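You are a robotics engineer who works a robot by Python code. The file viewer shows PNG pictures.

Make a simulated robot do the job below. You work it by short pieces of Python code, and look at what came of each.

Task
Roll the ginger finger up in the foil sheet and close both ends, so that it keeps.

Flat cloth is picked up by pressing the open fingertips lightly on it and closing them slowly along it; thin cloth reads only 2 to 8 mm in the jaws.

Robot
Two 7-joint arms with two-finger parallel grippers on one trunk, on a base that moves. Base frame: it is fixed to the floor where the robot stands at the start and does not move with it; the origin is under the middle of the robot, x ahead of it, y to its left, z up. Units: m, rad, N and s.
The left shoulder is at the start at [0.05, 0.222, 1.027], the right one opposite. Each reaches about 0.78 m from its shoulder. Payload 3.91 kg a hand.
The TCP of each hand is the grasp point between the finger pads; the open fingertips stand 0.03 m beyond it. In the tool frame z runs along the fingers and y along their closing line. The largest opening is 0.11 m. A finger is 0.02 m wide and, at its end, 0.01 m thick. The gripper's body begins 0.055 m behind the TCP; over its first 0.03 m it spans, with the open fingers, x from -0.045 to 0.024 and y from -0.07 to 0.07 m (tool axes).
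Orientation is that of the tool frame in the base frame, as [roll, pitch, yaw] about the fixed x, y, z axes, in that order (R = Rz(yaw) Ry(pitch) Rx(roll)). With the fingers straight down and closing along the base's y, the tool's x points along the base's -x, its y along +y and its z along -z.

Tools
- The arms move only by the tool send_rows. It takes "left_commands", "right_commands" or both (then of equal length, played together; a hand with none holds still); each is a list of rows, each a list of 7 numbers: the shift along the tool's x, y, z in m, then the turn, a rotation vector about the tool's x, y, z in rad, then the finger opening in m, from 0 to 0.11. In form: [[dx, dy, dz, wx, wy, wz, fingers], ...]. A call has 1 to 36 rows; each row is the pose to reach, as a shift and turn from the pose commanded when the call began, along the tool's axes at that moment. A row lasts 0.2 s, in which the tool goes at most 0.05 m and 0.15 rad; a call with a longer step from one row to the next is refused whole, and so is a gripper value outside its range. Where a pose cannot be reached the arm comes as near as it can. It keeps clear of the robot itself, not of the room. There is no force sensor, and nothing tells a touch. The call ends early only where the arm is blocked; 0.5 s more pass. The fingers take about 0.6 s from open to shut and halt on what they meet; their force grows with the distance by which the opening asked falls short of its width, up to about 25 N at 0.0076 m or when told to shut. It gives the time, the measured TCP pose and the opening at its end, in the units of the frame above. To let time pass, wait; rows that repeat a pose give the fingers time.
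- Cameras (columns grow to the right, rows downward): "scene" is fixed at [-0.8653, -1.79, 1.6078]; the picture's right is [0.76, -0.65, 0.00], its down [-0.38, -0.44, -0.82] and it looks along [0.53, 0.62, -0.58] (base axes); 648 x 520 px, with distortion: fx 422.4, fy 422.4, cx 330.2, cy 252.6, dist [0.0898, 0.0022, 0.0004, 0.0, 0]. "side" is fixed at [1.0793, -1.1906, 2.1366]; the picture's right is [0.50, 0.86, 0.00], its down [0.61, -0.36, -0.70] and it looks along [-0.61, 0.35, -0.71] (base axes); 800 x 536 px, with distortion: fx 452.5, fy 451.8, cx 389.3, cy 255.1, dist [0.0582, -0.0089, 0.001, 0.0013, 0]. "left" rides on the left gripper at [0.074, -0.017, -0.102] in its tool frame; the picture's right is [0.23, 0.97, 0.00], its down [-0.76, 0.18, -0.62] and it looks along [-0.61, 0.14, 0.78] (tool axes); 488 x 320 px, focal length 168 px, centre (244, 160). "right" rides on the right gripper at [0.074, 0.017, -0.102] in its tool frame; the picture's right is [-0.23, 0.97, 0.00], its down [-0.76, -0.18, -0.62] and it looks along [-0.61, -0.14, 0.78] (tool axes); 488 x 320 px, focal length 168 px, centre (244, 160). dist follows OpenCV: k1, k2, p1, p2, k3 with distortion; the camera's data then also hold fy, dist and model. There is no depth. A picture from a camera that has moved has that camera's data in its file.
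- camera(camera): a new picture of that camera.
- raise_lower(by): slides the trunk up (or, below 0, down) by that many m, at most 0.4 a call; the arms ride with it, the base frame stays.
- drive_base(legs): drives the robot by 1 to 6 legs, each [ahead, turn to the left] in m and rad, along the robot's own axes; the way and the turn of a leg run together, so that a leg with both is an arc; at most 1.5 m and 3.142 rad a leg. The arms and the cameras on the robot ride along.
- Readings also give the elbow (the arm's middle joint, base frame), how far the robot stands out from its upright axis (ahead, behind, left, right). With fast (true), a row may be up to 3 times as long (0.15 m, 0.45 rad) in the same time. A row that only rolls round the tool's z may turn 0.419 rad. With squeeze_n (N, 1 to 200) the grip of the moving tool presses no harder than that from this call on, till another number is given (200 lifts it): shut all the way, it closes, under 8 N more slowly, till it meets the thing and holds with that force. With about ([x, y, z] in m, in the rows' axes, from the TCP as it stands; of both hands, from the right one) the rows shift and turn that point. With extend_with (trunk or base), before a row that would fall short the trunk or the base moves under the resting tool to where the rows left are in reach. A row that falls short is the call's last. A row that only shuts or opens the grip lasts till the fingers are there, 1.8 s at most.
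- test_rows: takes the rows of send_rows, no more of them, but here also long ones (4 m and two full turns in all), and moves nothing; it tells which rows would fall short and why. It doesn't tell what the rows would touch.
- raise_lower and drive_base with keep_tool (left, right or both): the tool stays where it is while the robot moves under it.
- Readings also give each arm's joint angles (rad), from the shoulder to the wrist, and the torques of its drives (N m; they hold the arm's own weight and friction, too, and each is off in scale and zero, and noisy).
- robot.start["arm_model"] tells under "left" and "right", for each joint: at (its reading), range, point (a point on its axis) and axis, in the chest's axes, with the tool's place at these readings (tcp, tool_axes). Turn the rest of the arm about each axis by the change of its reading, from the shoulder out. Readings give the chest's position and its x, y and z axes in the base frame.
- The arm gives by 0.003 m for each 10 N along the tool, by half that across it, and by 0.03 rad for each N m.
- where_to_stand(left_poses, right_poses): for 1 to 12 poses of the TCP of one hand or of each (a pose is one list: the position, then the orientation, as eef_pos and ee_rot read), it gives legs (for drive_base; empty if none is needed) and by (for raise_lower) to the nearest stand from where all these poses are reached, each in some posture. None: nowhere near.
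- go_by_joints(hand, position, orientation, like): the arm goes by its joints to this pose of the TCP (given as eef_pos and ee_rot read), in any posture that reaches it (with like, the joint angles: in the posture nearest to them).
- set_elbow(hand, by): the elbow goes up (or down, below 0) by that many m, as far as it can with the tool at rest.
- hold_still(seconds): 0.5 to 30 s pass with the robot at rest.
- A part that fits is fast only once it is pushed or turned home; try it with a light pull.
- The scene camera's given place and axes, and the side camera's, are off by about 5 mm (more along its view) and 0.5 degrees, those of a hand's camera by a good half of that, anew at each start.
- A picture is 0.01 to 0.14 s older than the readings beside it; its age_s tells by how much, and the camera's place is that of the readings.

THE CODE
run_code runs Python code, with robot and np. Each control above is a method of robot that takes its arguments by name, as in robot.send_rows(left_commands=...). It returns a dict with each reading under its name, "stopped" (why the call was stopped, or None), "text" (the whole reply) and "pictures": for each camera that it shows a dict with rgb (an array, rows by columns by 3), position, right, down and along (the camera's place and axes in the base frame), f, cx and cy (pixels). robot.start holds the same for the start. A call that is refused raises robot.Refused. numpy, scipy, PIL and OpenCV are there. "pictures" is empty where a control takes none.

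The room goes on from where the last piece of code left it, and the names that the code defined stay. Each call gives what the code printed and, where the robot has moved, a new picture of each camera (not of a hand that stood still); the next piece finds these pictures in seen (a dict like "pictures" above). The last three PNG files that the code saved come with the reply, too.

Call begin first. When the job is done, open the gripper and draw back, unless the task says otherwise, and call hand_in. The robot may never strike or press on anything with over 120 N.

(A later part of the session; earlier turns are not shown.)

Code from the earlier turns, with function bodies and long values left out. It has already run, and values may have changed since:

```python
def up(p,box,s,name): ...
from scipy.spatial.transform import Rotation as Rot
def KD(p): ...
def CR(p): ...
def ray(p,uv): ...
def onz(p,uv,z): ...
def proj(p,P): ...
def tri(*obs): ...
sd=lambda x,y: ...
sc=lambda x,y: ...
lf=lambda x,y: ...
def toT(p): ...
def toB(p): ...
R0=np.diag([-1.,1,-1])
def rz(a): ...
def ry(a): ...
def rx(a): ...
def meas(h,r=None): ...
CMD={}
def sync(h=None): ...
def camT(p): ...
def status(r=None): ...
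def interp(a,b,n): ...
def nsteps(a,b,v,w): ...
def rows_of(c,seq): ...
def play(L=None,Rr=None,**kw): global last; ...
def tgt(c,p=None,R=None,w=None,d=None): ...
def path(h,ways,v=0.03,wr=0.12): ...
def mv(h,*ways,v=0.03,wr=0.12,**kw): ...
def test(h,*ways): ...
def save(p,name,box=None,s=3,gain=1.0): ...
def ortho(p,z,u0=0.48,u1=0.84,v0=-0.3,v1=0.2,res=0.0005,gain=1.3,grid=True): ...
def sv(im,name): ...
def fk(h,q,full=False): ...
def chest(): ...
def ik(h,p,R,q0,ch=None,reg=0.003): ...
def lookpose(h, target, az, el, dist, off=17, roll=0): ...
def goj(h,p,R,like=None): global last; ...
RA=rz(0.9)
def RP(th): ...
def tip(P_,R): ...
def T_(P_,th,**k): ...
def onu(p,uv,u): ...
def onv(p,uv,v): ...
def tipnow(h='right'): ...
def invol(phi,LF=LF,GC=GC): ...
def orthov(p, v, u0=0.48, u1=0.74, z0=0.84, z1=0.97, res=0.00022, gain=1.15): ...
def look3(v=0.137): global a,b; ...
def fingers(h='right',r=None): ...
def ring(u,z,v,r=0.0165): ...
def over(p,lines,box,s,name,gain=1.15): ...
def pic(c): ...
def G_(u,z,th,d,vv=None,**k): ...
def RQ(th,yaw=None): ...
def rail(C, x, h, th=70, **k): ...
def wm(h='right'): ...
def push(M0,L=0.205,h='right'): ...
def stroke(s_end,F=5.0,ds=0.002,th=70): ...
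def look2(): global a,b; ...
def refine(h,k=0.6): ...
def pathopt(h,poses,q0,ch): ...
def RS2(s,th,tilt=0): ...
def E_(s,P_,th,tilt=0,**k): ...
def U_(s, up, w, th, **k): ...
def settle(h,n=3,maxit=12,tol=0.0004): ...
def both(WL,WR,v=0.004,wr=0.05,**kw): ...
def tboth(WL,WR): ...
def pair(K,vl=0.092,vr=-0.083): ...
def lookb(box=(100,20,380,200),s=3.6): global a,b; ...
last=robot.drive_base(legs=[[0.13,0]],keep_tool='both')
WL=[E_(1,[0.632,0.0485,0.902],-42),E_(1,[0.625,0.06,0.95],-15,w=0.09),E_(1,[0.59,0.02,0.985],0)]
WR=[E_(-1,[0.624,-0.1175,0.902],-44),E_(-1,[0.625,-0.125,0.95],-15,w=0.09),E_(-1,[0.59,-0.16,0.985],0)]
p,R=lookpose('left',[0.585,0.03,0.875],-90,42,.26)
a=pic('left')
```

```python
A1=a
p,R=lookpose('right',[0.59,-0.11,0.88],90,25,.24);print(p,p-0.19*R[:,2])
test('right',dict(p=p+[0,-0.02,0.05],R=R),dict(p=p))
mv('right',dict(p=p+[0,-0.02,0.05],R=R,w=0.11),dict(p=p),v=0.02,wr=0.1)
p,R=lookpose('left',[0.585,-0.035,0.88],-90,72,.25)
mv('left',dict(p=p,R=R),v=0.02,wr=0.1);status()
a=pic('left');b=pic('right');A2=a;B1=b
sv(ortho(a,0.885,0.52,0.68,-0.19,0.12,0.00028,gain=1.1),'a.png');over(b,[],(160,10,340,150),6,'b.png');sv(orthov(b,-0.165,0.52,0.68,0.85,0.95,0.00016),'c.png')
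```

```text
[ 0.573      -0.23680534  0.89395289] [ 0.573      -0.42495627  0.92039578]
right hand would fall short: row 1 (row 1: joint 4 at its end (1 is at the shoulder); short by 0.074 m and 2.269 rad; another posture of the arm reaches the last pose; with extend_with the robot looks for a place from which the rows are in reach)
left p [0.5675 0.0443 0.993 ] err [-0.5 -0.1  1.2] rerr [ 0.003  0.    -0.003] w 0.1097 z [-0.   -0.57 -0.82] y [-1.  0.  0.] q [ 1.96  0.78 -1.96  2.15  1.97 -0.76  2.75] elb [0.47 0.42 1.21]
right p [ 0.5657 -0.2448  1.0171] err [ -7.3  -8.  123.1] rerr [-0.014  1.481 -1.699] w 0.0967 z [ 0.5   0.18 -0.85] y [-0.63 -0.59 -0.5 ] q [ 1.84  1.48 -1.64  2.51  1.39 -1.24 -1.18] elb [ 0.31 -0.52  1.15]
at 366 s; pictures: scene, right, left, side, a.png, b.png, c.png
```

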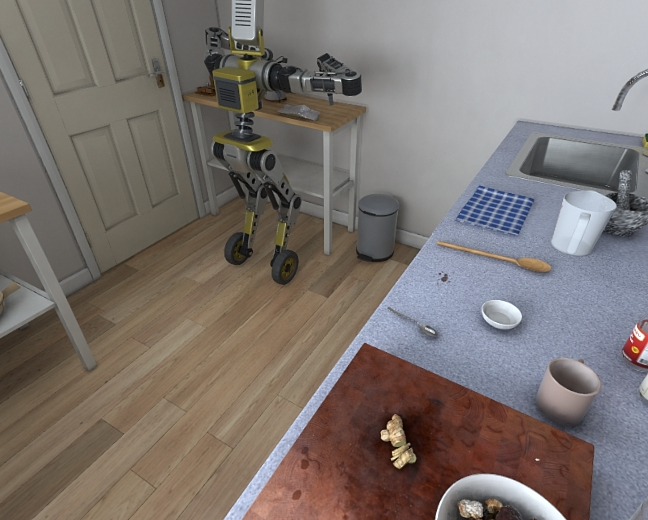

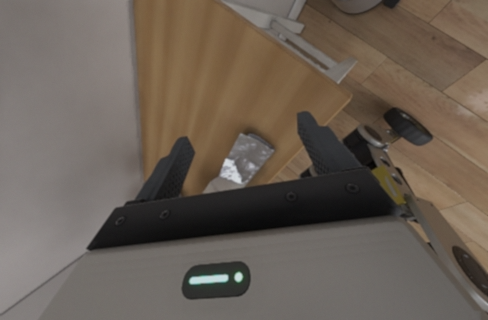

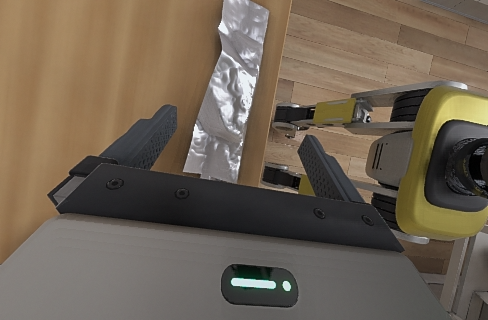

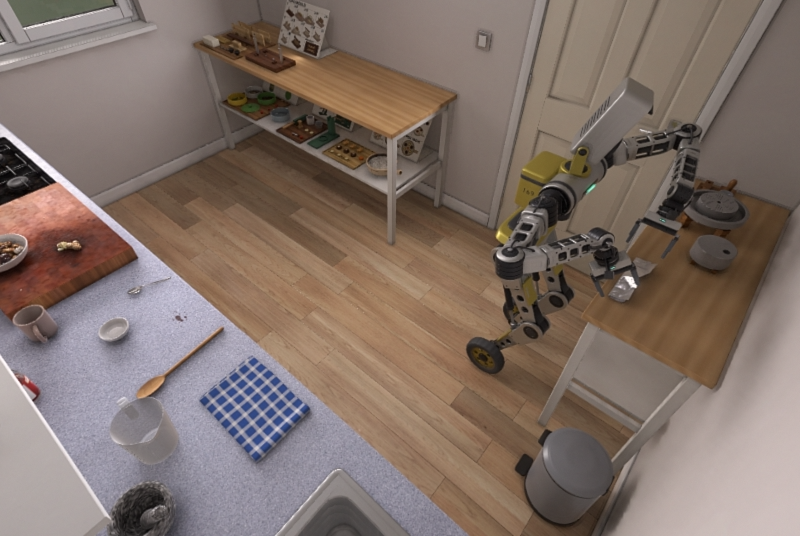

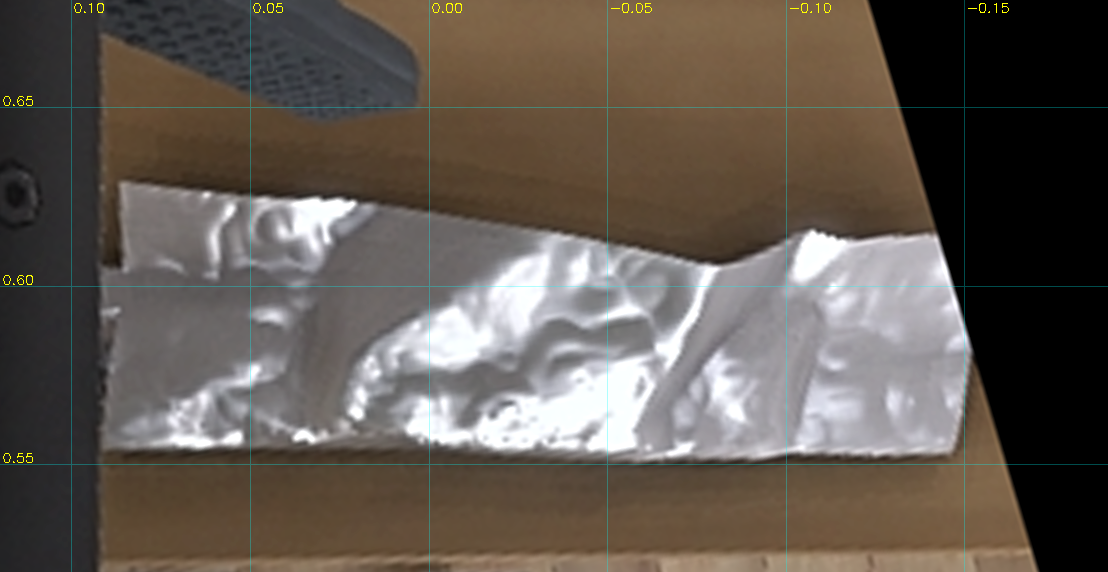

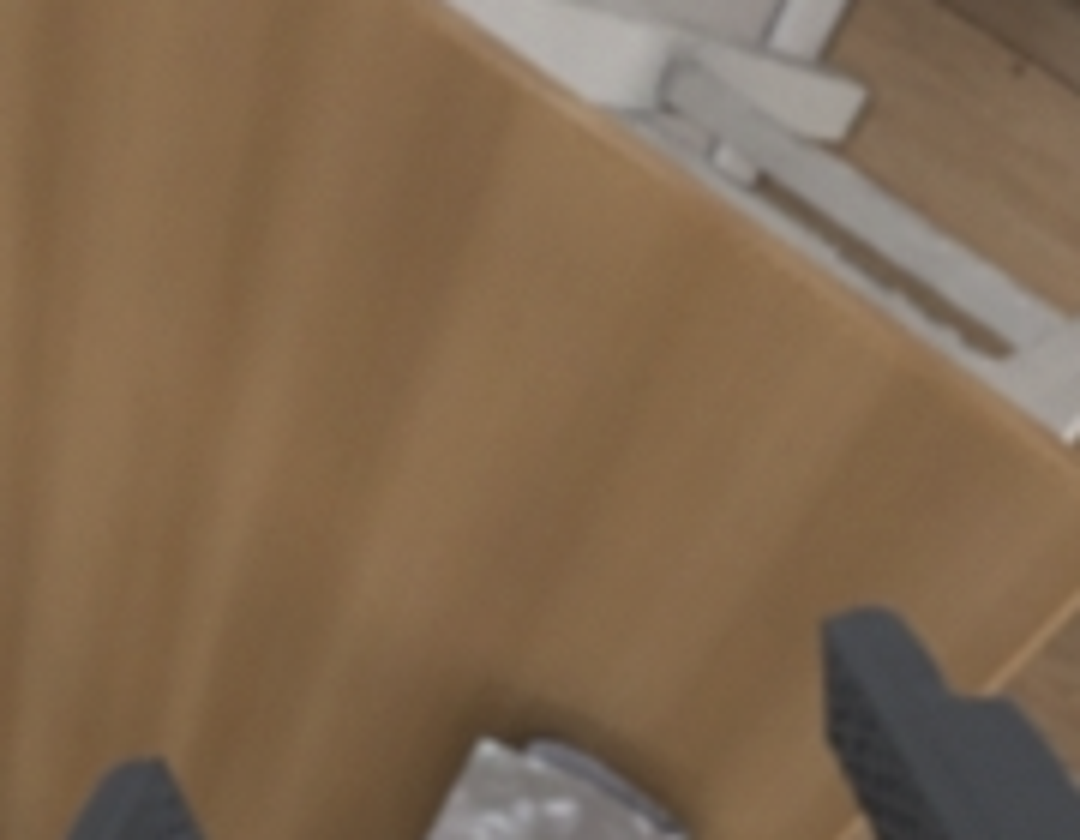

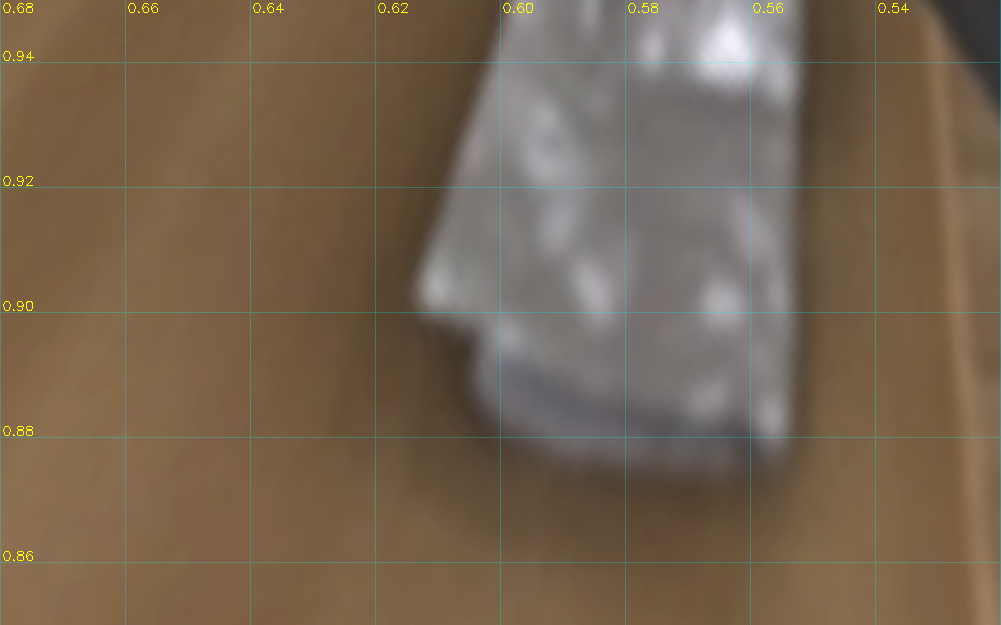

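```python
sync('right')
def play(L=None,Rr=None,check=True,**kw):
    global last
    seqs={h:s for h,s in (('left',L),('right',Rr)) if s}
    n=max(len(s) for s in seqs.values())
    for h in seqs: seqs[h]=seqs[h]+[seqs[h][-1]]*(n-len(seqs[h]))
    for i in range(0,n,36):
        args={h+'_commands':rows_of(CMD[h],s[i:i+36]) for h,s in seqs.items()}
        if check:
            t=robot.test_rows(**args)['text']
            if 'every row' not in t: raise RuntimeError(t[:400])
        last=robot.send_rows(**args,**kw)
        for h,s in seqs.items(): CMD[h]=list(s[i:i+36][-1])
        for h in seqs:
            p,R=meas(h)
            if last['stopped'] or np.linalg.norm(p-CMD[h][0])>0.012 or np.linalg.norm(Rot.from_matrix(R@CMD[h][1].T).as_rotvec())>0.07:
                status();sync(h);raise RuntimeError(str(last['stopped'])+last['text'][-300:])
    return True
def px(p,P_): return tuple(proj(p,P_)[0])
a1=lambda x,y:(150+x/6-.4,10+y/6-.4)
print('peak',tri((A1,a1(492,48)),(A2,px(A2,[0.605,-0.079,0.885]))))
print('left corner',tri((A1,a1(248,548)),(A2,px(A2,[0.629,0.086,0.885]))))
print('kink',tri((A1,a1(352,335)),(A2,px(A2,[0.624,0.02,0.885]))))
print('crease L',tri((A1,a1(595,745)),(A2,px(A2,[0.555,0.091,0.885]))))
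print('crease R',tri((A1,a1(663,125)),(A2,px(A2,[0.553,-0.147,0.885]))))
```

```text
peak (array([ 0.603 , -0.0606,  0.9204]), [0.0008, 0.0008])
left corner (array([0.6279, 0.0842, 0.8953]), [0.0007, 0.0007])
kink (array([0.6213, 0.0213, 0.8982]), [0.0006, 0.0006])
crease L (array([0.553 , 0.0941, 0.8698]), [0.0, 0.0])
crease R (array([ 0.5503, -0.1608,  0.868 ]), [0.0002, 0.0002])
at 366 s; pictures: none, as the robot has not moved
```

```python
def H_(s,u,vv,z,th,d,**k):
    R=RS2(s,th);return dict(p=np.array([u,vv,z])+(d-0.03)*R[:,2],R=R,**k)
p,R=lookpose('left',[0.59,-0.02,0.88],-90,42,.30)
mv('left',dict(p=p,R=R),v=0.02,wr=0.1)
mv('right',H_(-1,0.567,-0.16,0.877,8,-0.11,w=0.058),H_(-1,0.567,-0.058,0.877,12,-0.07),v=0.02,wr=0.1)
refine('right');refine('left')
mv('right',H_(-1,0.567,-0.058,0.877,12,-0.04,v=0.006),H_(-1,0.574,-0.058,0.877,12,-0.015,v=0.003))
a=pic('left');over(a,[],(130,0,330,150),5,'a.png')
mv('right',H_(-1,0.576,-0.058,0.877,12,0.006,v=0.003))
a=pic('left');over(a,[],(130,0,330,150),5,'b.png')
b=pic('right');over(b,[],(130,20,350,200),4.5,'c.png')
status()
```

```text
left p [0.5738 0.1423 0.9716] err [0.3 0.3 0.4] rerr [-0.002 -0.    -0.001] w 0.1097 z [-0.   -0.91 -0.42] y [-1.  0. -0.] q [ 1.44  1.29 -1.73  2.07  2.58 -0.75  1.7 ] elb [0.36 0.5  1.12]
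right p [ 0.5705 -0.0578  0.9013] err [-0.5  0.2  0.8] rerr [0.006 0.001 0.   ] w 0.0575 z [ 0.21  0.01 -0.98] y [-0.98 -0.01 -0.21] q [ 1.67  0.47 -1.85  2.13  1.31 -1.34  0.12] elb [ 0.54 -0.34  1.15]
at 376 s; pictures: scene, right, left, side, a.png, b.png, c.png
```

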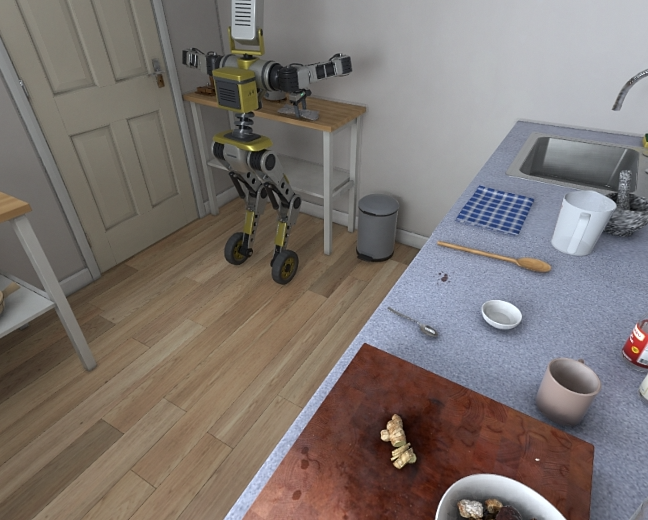

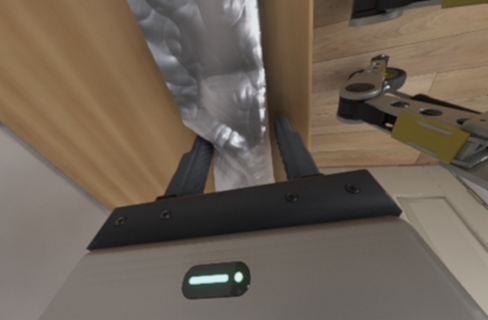

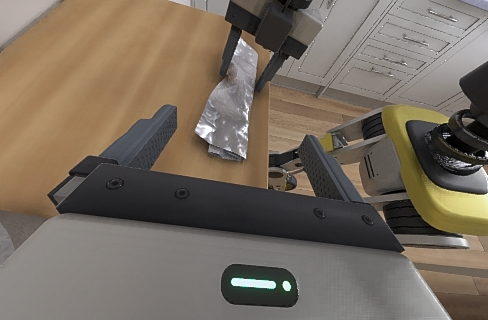

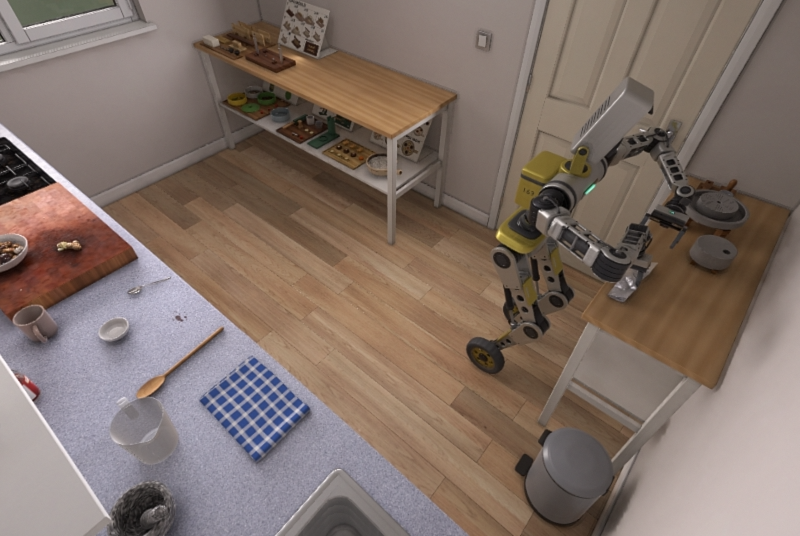

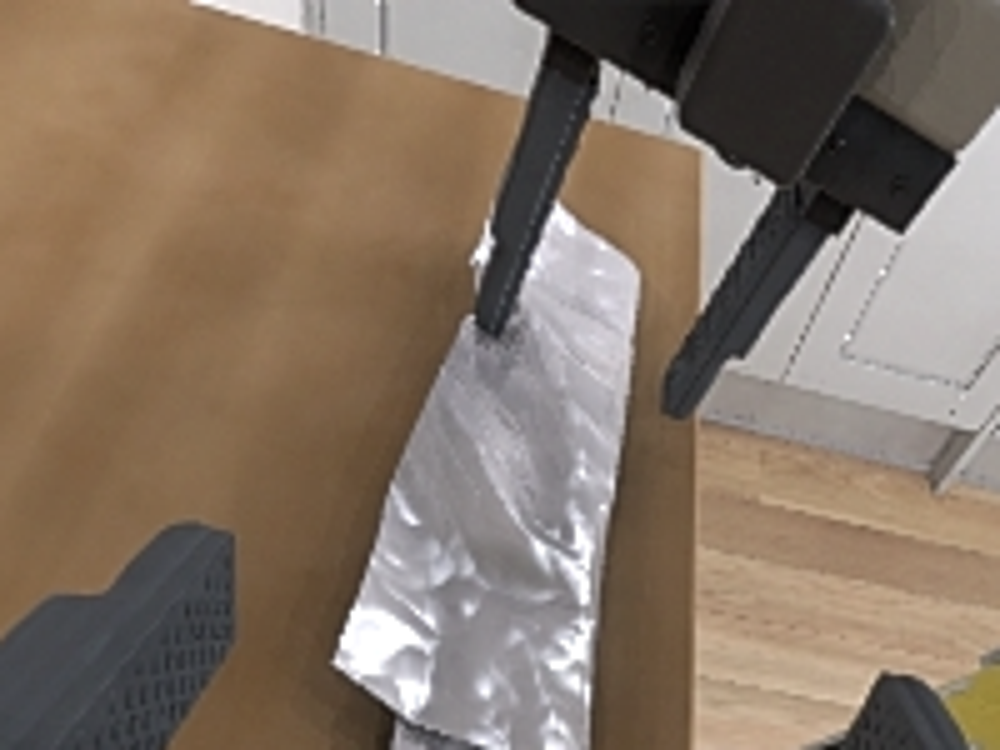

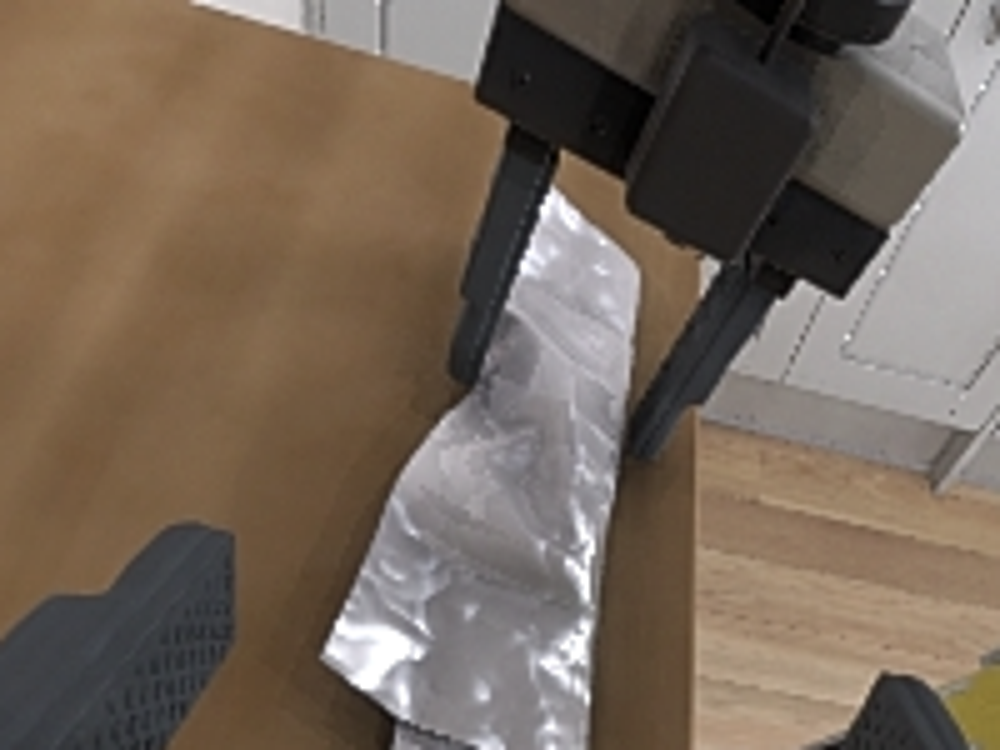

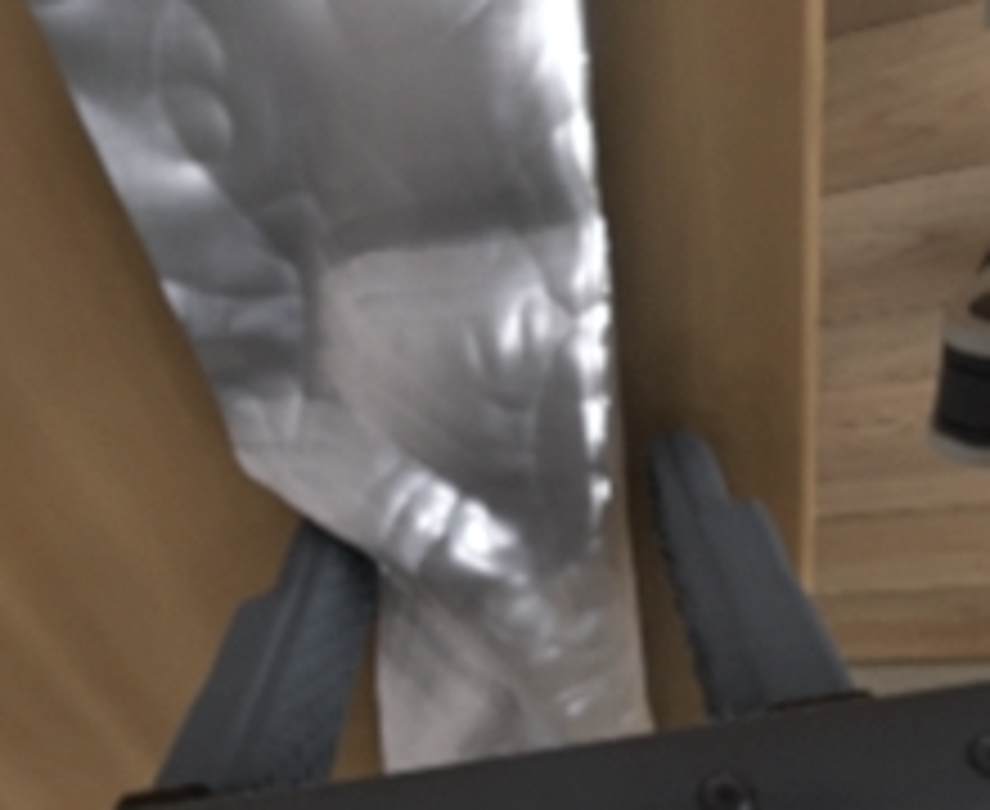

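```python
mv('right',H_(-1,0.581,-0.058,0.877,10,0.008,w=0.044,n=6),H_(-1,0.583,-0.058,0.877,8,0.009,w=0.02,n=6),squeeze_n=10)
mv('right',dict(n=2))
status()
a=pic('left');over(a,[],(130,0,330,150),5,'b.png')
b=pic('right');over(b,[],(130,20,350,200),4.5,'c.png')
```

```text
left p [0.5737 0.1423 0.9716] err [0.2 0.2 0.4] rerr [-0.002 -0.    -0.001] w 0.1097 z [-0.   -0.91 -0.42] y [-1.  0. -0.] q [ 1.44  1.29 -1.73  2.07  2.58 -0.75  1.7 ] elb [0.36 0.5  1.12]
right p [ 0.5786 -0.0577  0.899 ] err [-1.5  0.3  1.2] rerr [0.006 0.    0.001] w 0.0339 z [ 0.14  0.01 -0.99] y [-0.99 -0.02 -0.14] q [ 1.66  0.47 -1.83  2.06  1.39 -1.34  0.03] elb [ 0.54 -0.34  1.15]
at 379 s; pictures: scene, right, side, b.png, c.png
```

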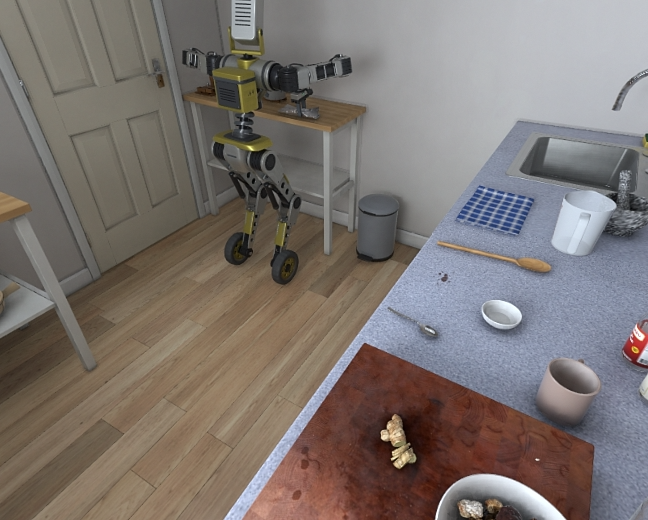

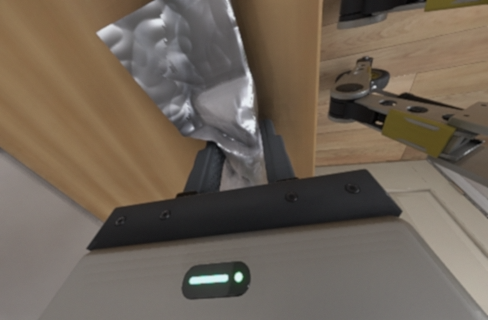

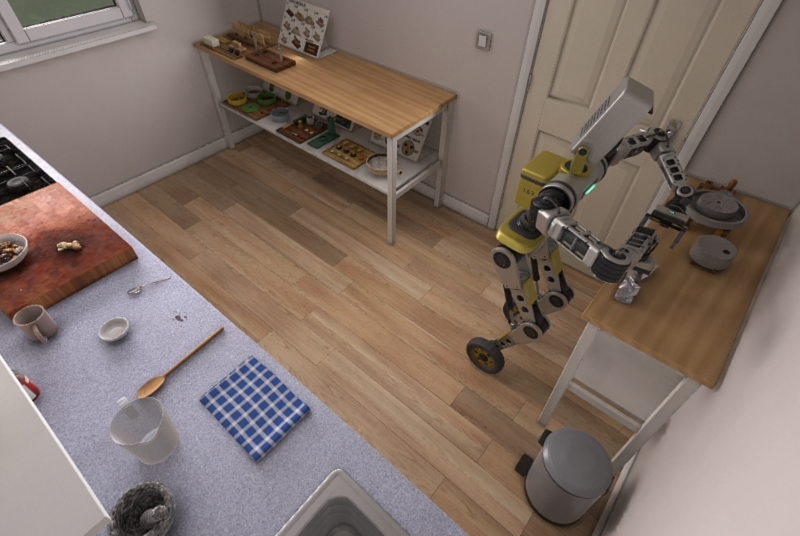

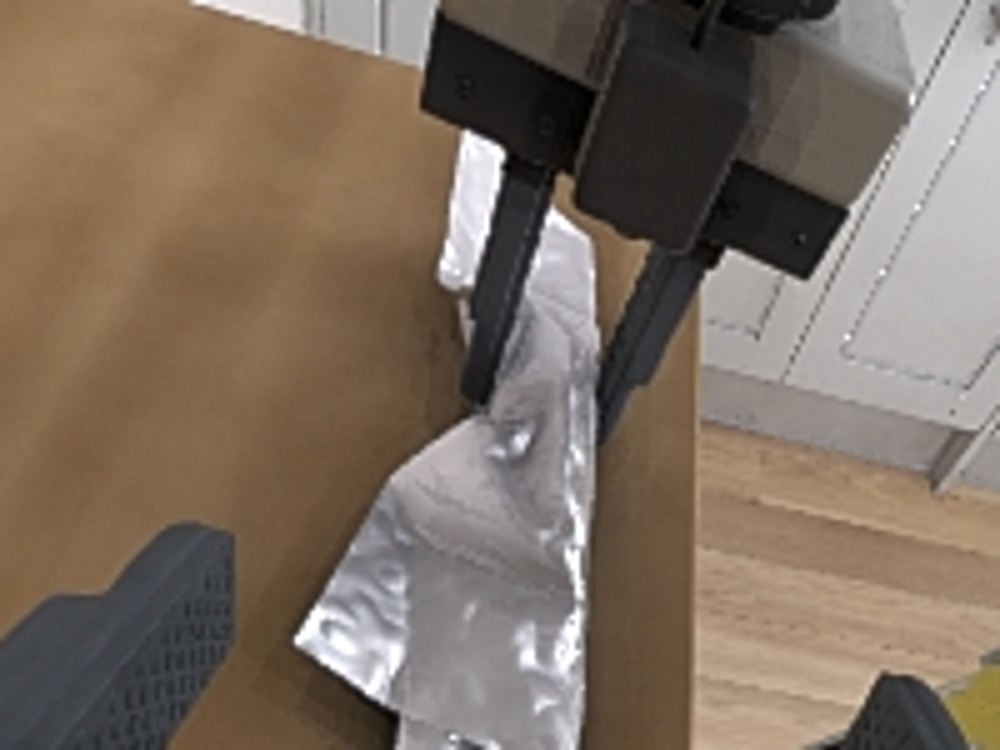

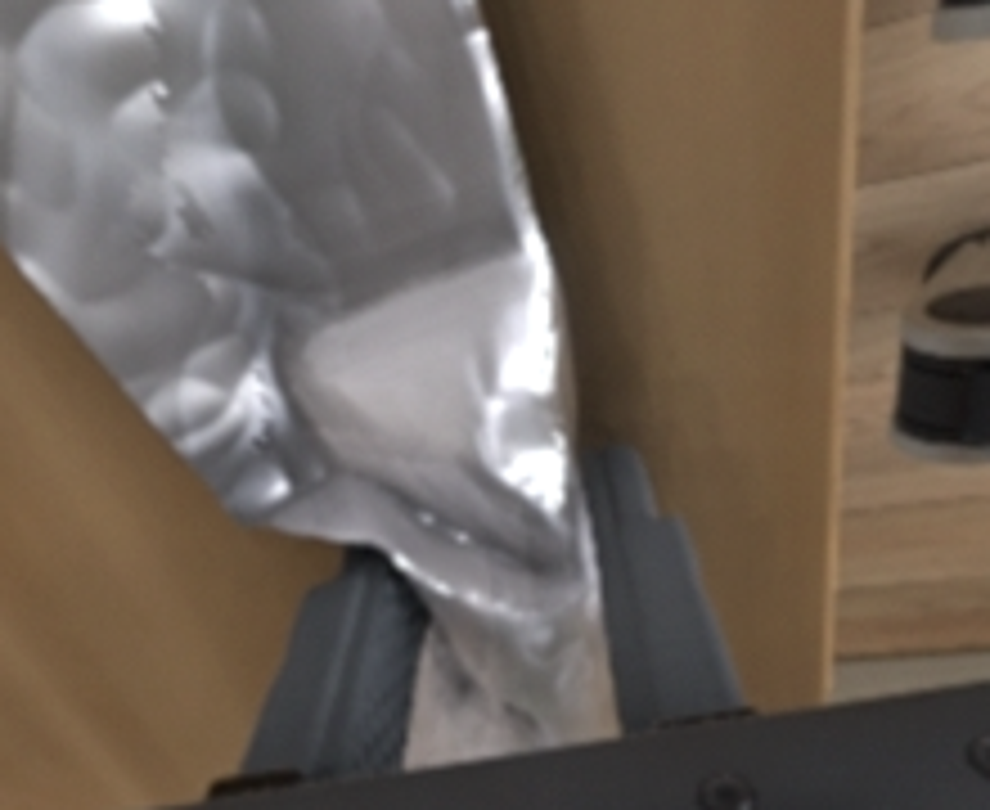

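```python
p,R=lookpose('left',[0.59,-0.0,0.88],-90,62,.24)
mv('left',dict(p=p,R=R),v=0.02,wr=0.1)
a=pic('left');A3=a;sv(ortho(a,0.885,0.52,0.68,-0.17,0.12,0.00028,gain=1.1),'a.png')
Rl=RS2(1,0,30)
mv('left',dict(p=[0.57,0.11,1.02]))
Rc=CMD['left'][1]
mv('left',dict(R=Rc@rz(90),w=0.05),dict(p=[0.575,0.07,1.0],R=Rl),v=0.02,wr=0.13)
status()
a=pic('left');over(a,[],(130,20,350,200),4.5,'b.png')
```

```text
left p [0.5763 0.0698 0.9997] err [ 1.3 -0.2 -0.3] rerr [ 0.004  0.004 -0.005] w 0.0498 z [ 0.   -0.5  -0.87] y [ 1.    0.01 -0.  ] q [ 1.61  0.86 -1.55  2.13  1.78 -1.1  -0.31] elb [0.47 0.43 1.16]
right p [ 0.5797 -0.058   0.8981] err [-0.4  0.1  0.3] rerr [ 0.003 -0.003 -0.001] w 0.0334 z [ 0.14  0.01 -0.99] y [-0.99 -0.01 -0.14] q [ 1.64  0.46 -1.85  2.05  1.36 -1.32  0.04] elb [ 0.54 -0.34  1.16]
at 387 s; pictures: scene, left, side, a.png, b.png
```

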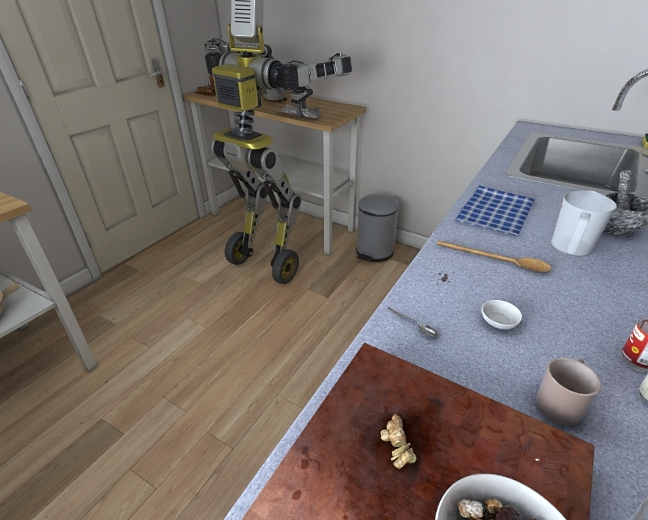

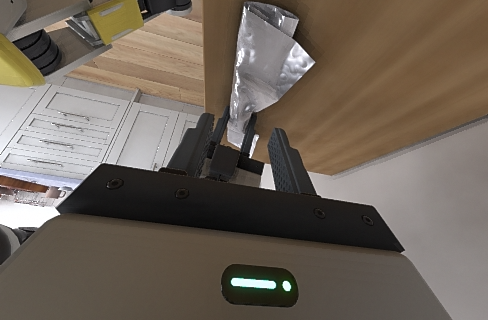

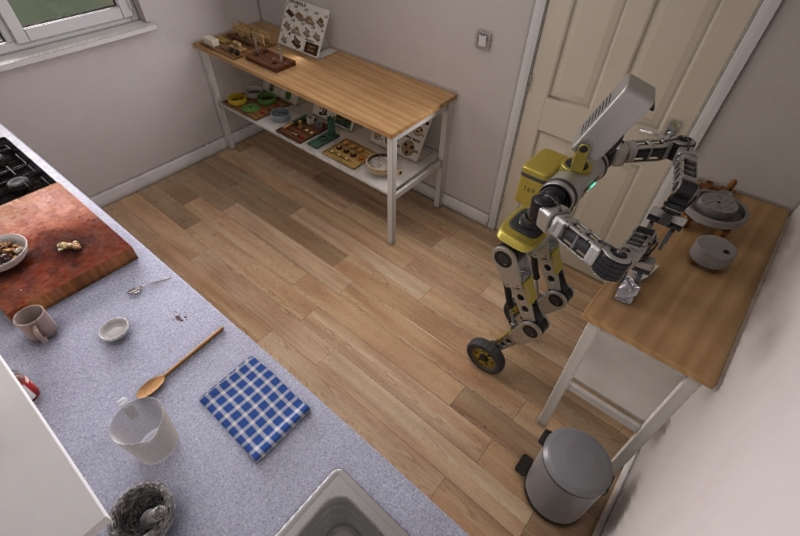

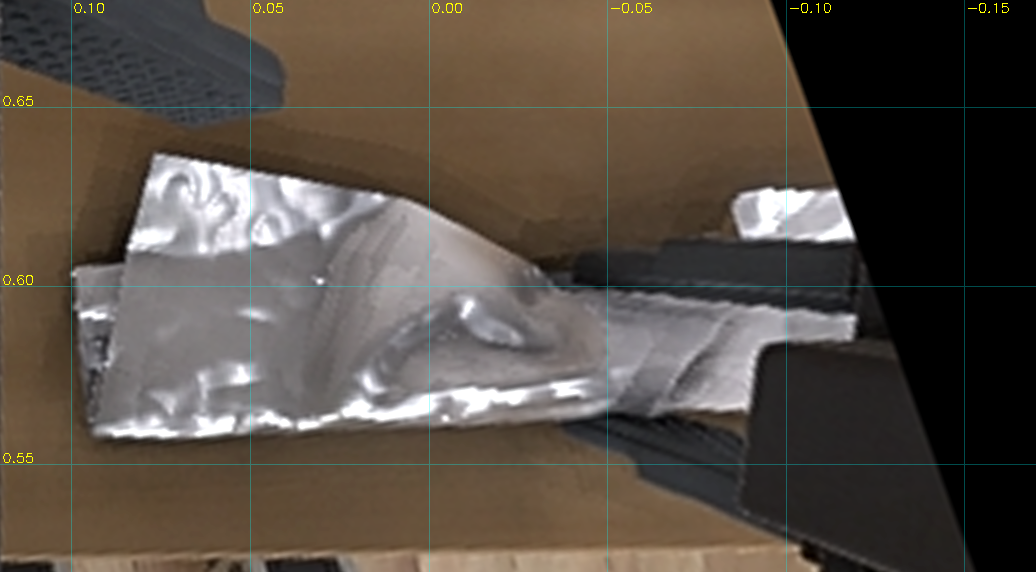

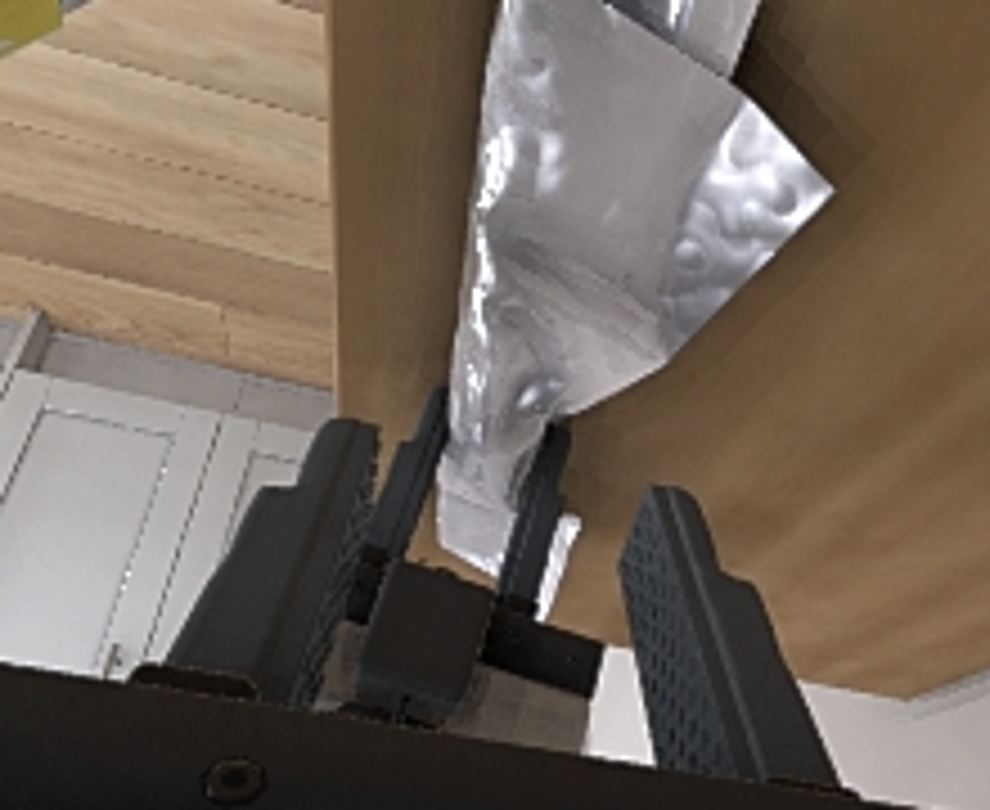

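```python
refine('left')
mv('left',E_(1,[0.580,-0.002,0.925],0,33),v=0.015)
mv('left',E_(1,[0.580,-0.002,0.869],0,33),v=0.003)
a=pic('left');over(a,[],(130,0,370,200),4,'a.png')
mv('left',E_(1,[0.582,-0.002,0.869],0,33,w=0.02,n=6),dict(n=2),squeeze_n=10)
status()
a=pic('left');over(a,[],(130,0,370,200),4,'b.png')
c=pic('scene');over(c,[],(255,75,345,135),10,'c.png',1.2)
```

```text
left p [0.5811 0.0135 0.8945] err [-0.6 -0.8  0.3] rerr [ 0.006 -0.001  0.005] w 0.0345 z [ 0.01 -0.54 -0.84] y [1.   0.02 0.  ] q [ 1.38  0.68 -1.69  2.02  1.45 -0.86 -0.22] elb [0.51 0.39 1.1 ]
right p [ 0.5796 -0.0581  0.8982] err [-0.4 -0.   0.4] rerr [ 0.004 -0.002 -0.003] w 0.0337 z [ 0.14  0.01 -0.99] y [-0.99 -0.01 -0.14] q [ 1.63  0.46 -1.86  2.05  1.35 -1.32  0.04] elb [ 0.53 -0.34  1.16]
at 395 s; pictures: scene, left, side, a.png, b.png, c.png
```

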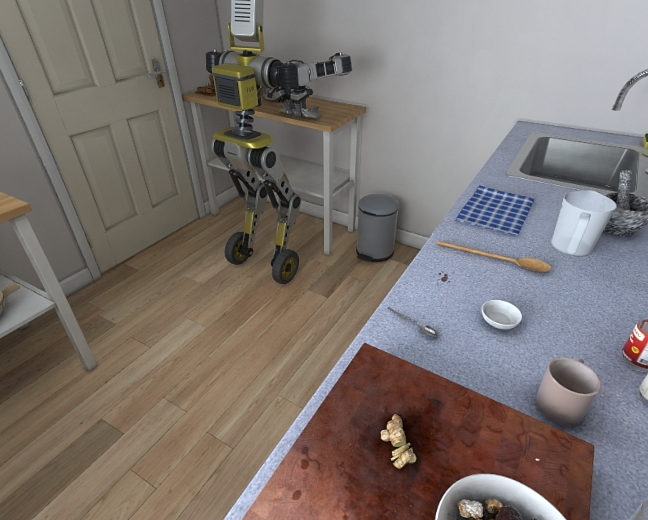

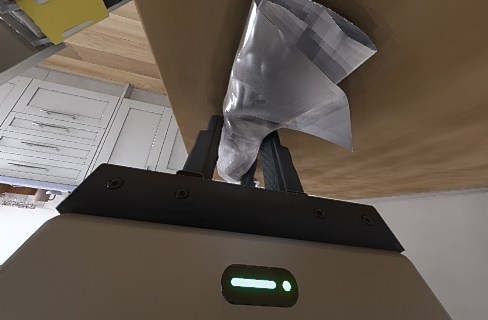

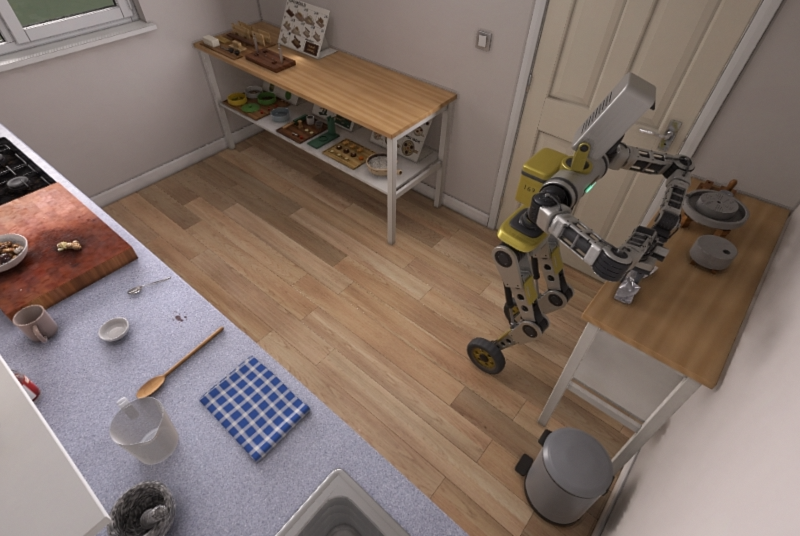

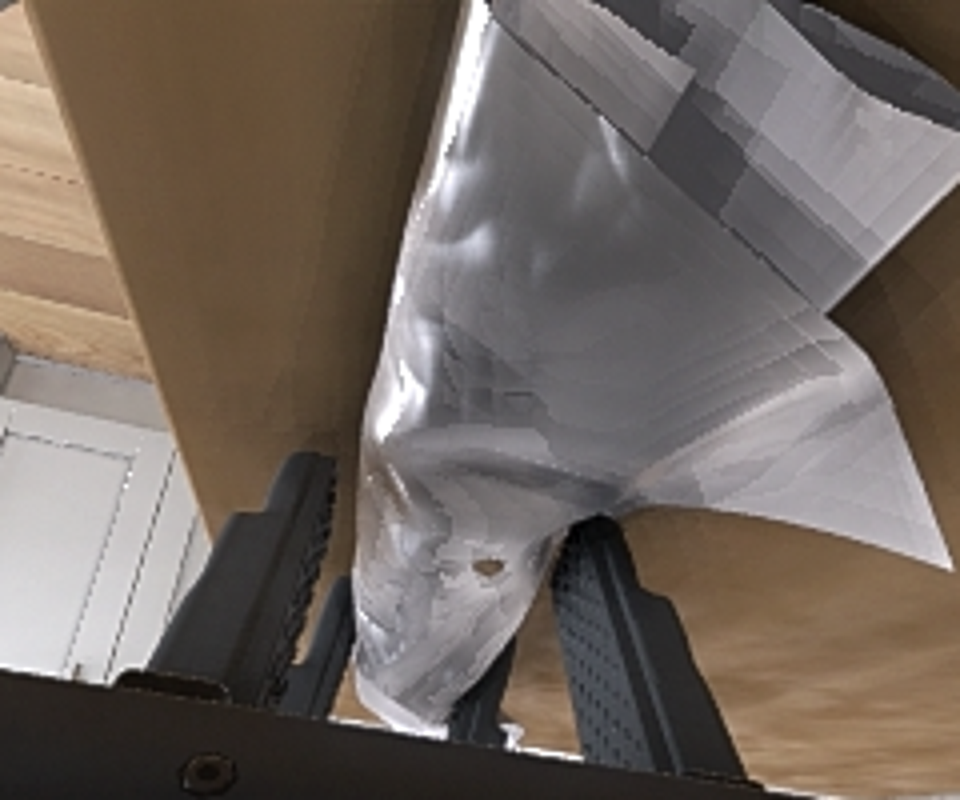

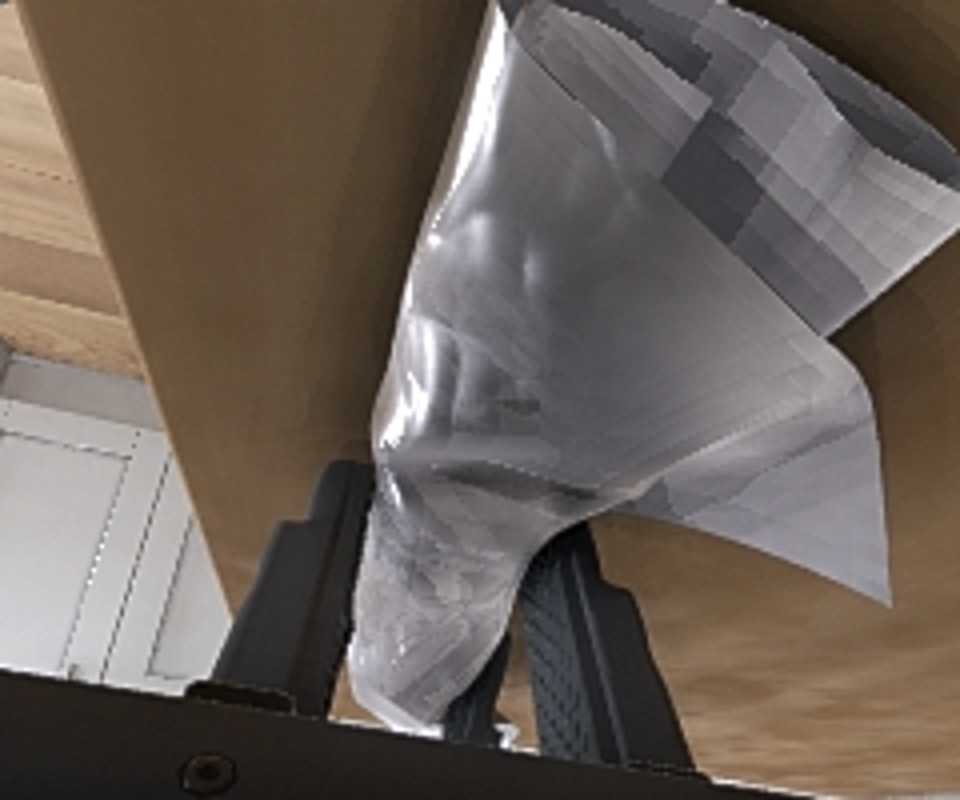

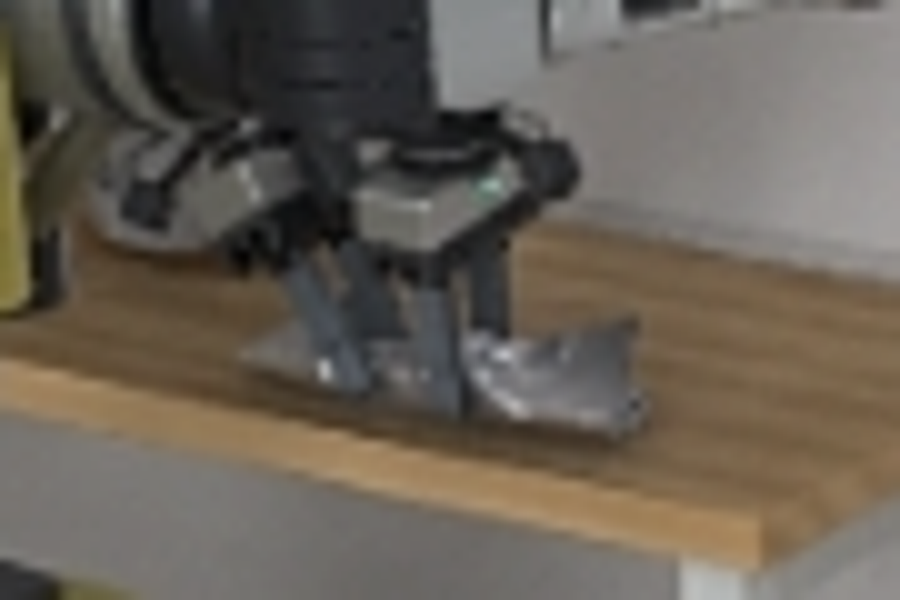

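```python
mv('left',dict(w=0.05,n=3))
t=CMD['left'][1][:,2]
mv('left',dict(d=[0,0.01,0.04],v=0.008),dict(d=[0,0.06,0.06],w=0.10),dict(p=[0.57,0.16,1.03]),v=0.02)
def AX(s,roll):
    # fingers along the roll's axis; roll 0: camera underneath, jaws closing along u; roll>0: top turns away from the robot
    return RA@ry(roll)@rx(-s*90)@rz(-s*90)@R0
print(AX(1,0).round(2))
mv('left',dict(p=[0.58,0.19,1.03],R=AX(1,0),w=0.11),v=0.02)
mv('right',dict(d=[0,0,0.02],v=0.006),H_(-1,0.58,-0.058,1.03,8,0.009),v=0.02)
status()
a=pic('left');over(a,[],(130,20,370,200),4,'a.png')
c=pic('side');over(c,[],(590,170,720,300),7,'c.png',1.4)
```

```text
[[-0.    1.    0.02]
 [ 0.    0.02 -1.  ]
 [-1.   -0.   -0.  ]]
left p [0.5781 0.1901 1.0297] err [-1.9  0.1 -0.3] rerr [0.003 0.004 0.001] w 0.109 z [ 0.02 -1.   -0.  ] y [ 1.    0.02 -0.  ] q [ 0.37  1.27 -0.58  1.92  2.85 -1.05 -1.65] elb [0.32 0.5  1.06]
right p [ 0.5766 -0.0598  1.0513] err [-0.5 -1.8  0.5] rerr [ 0.004 -0.001  0.   ] w 0.0335 z [ 0.14  0.01 -0.99] y [-0.99 -0.02 -0.14] q [ 1.91  0.5  -1.59  2.03  1.76 -1.56 -0.06] elb [ 0.52 -0.35  1.23]
at 405 s; pictures: scene, right, left, side, a.png, c.png
```

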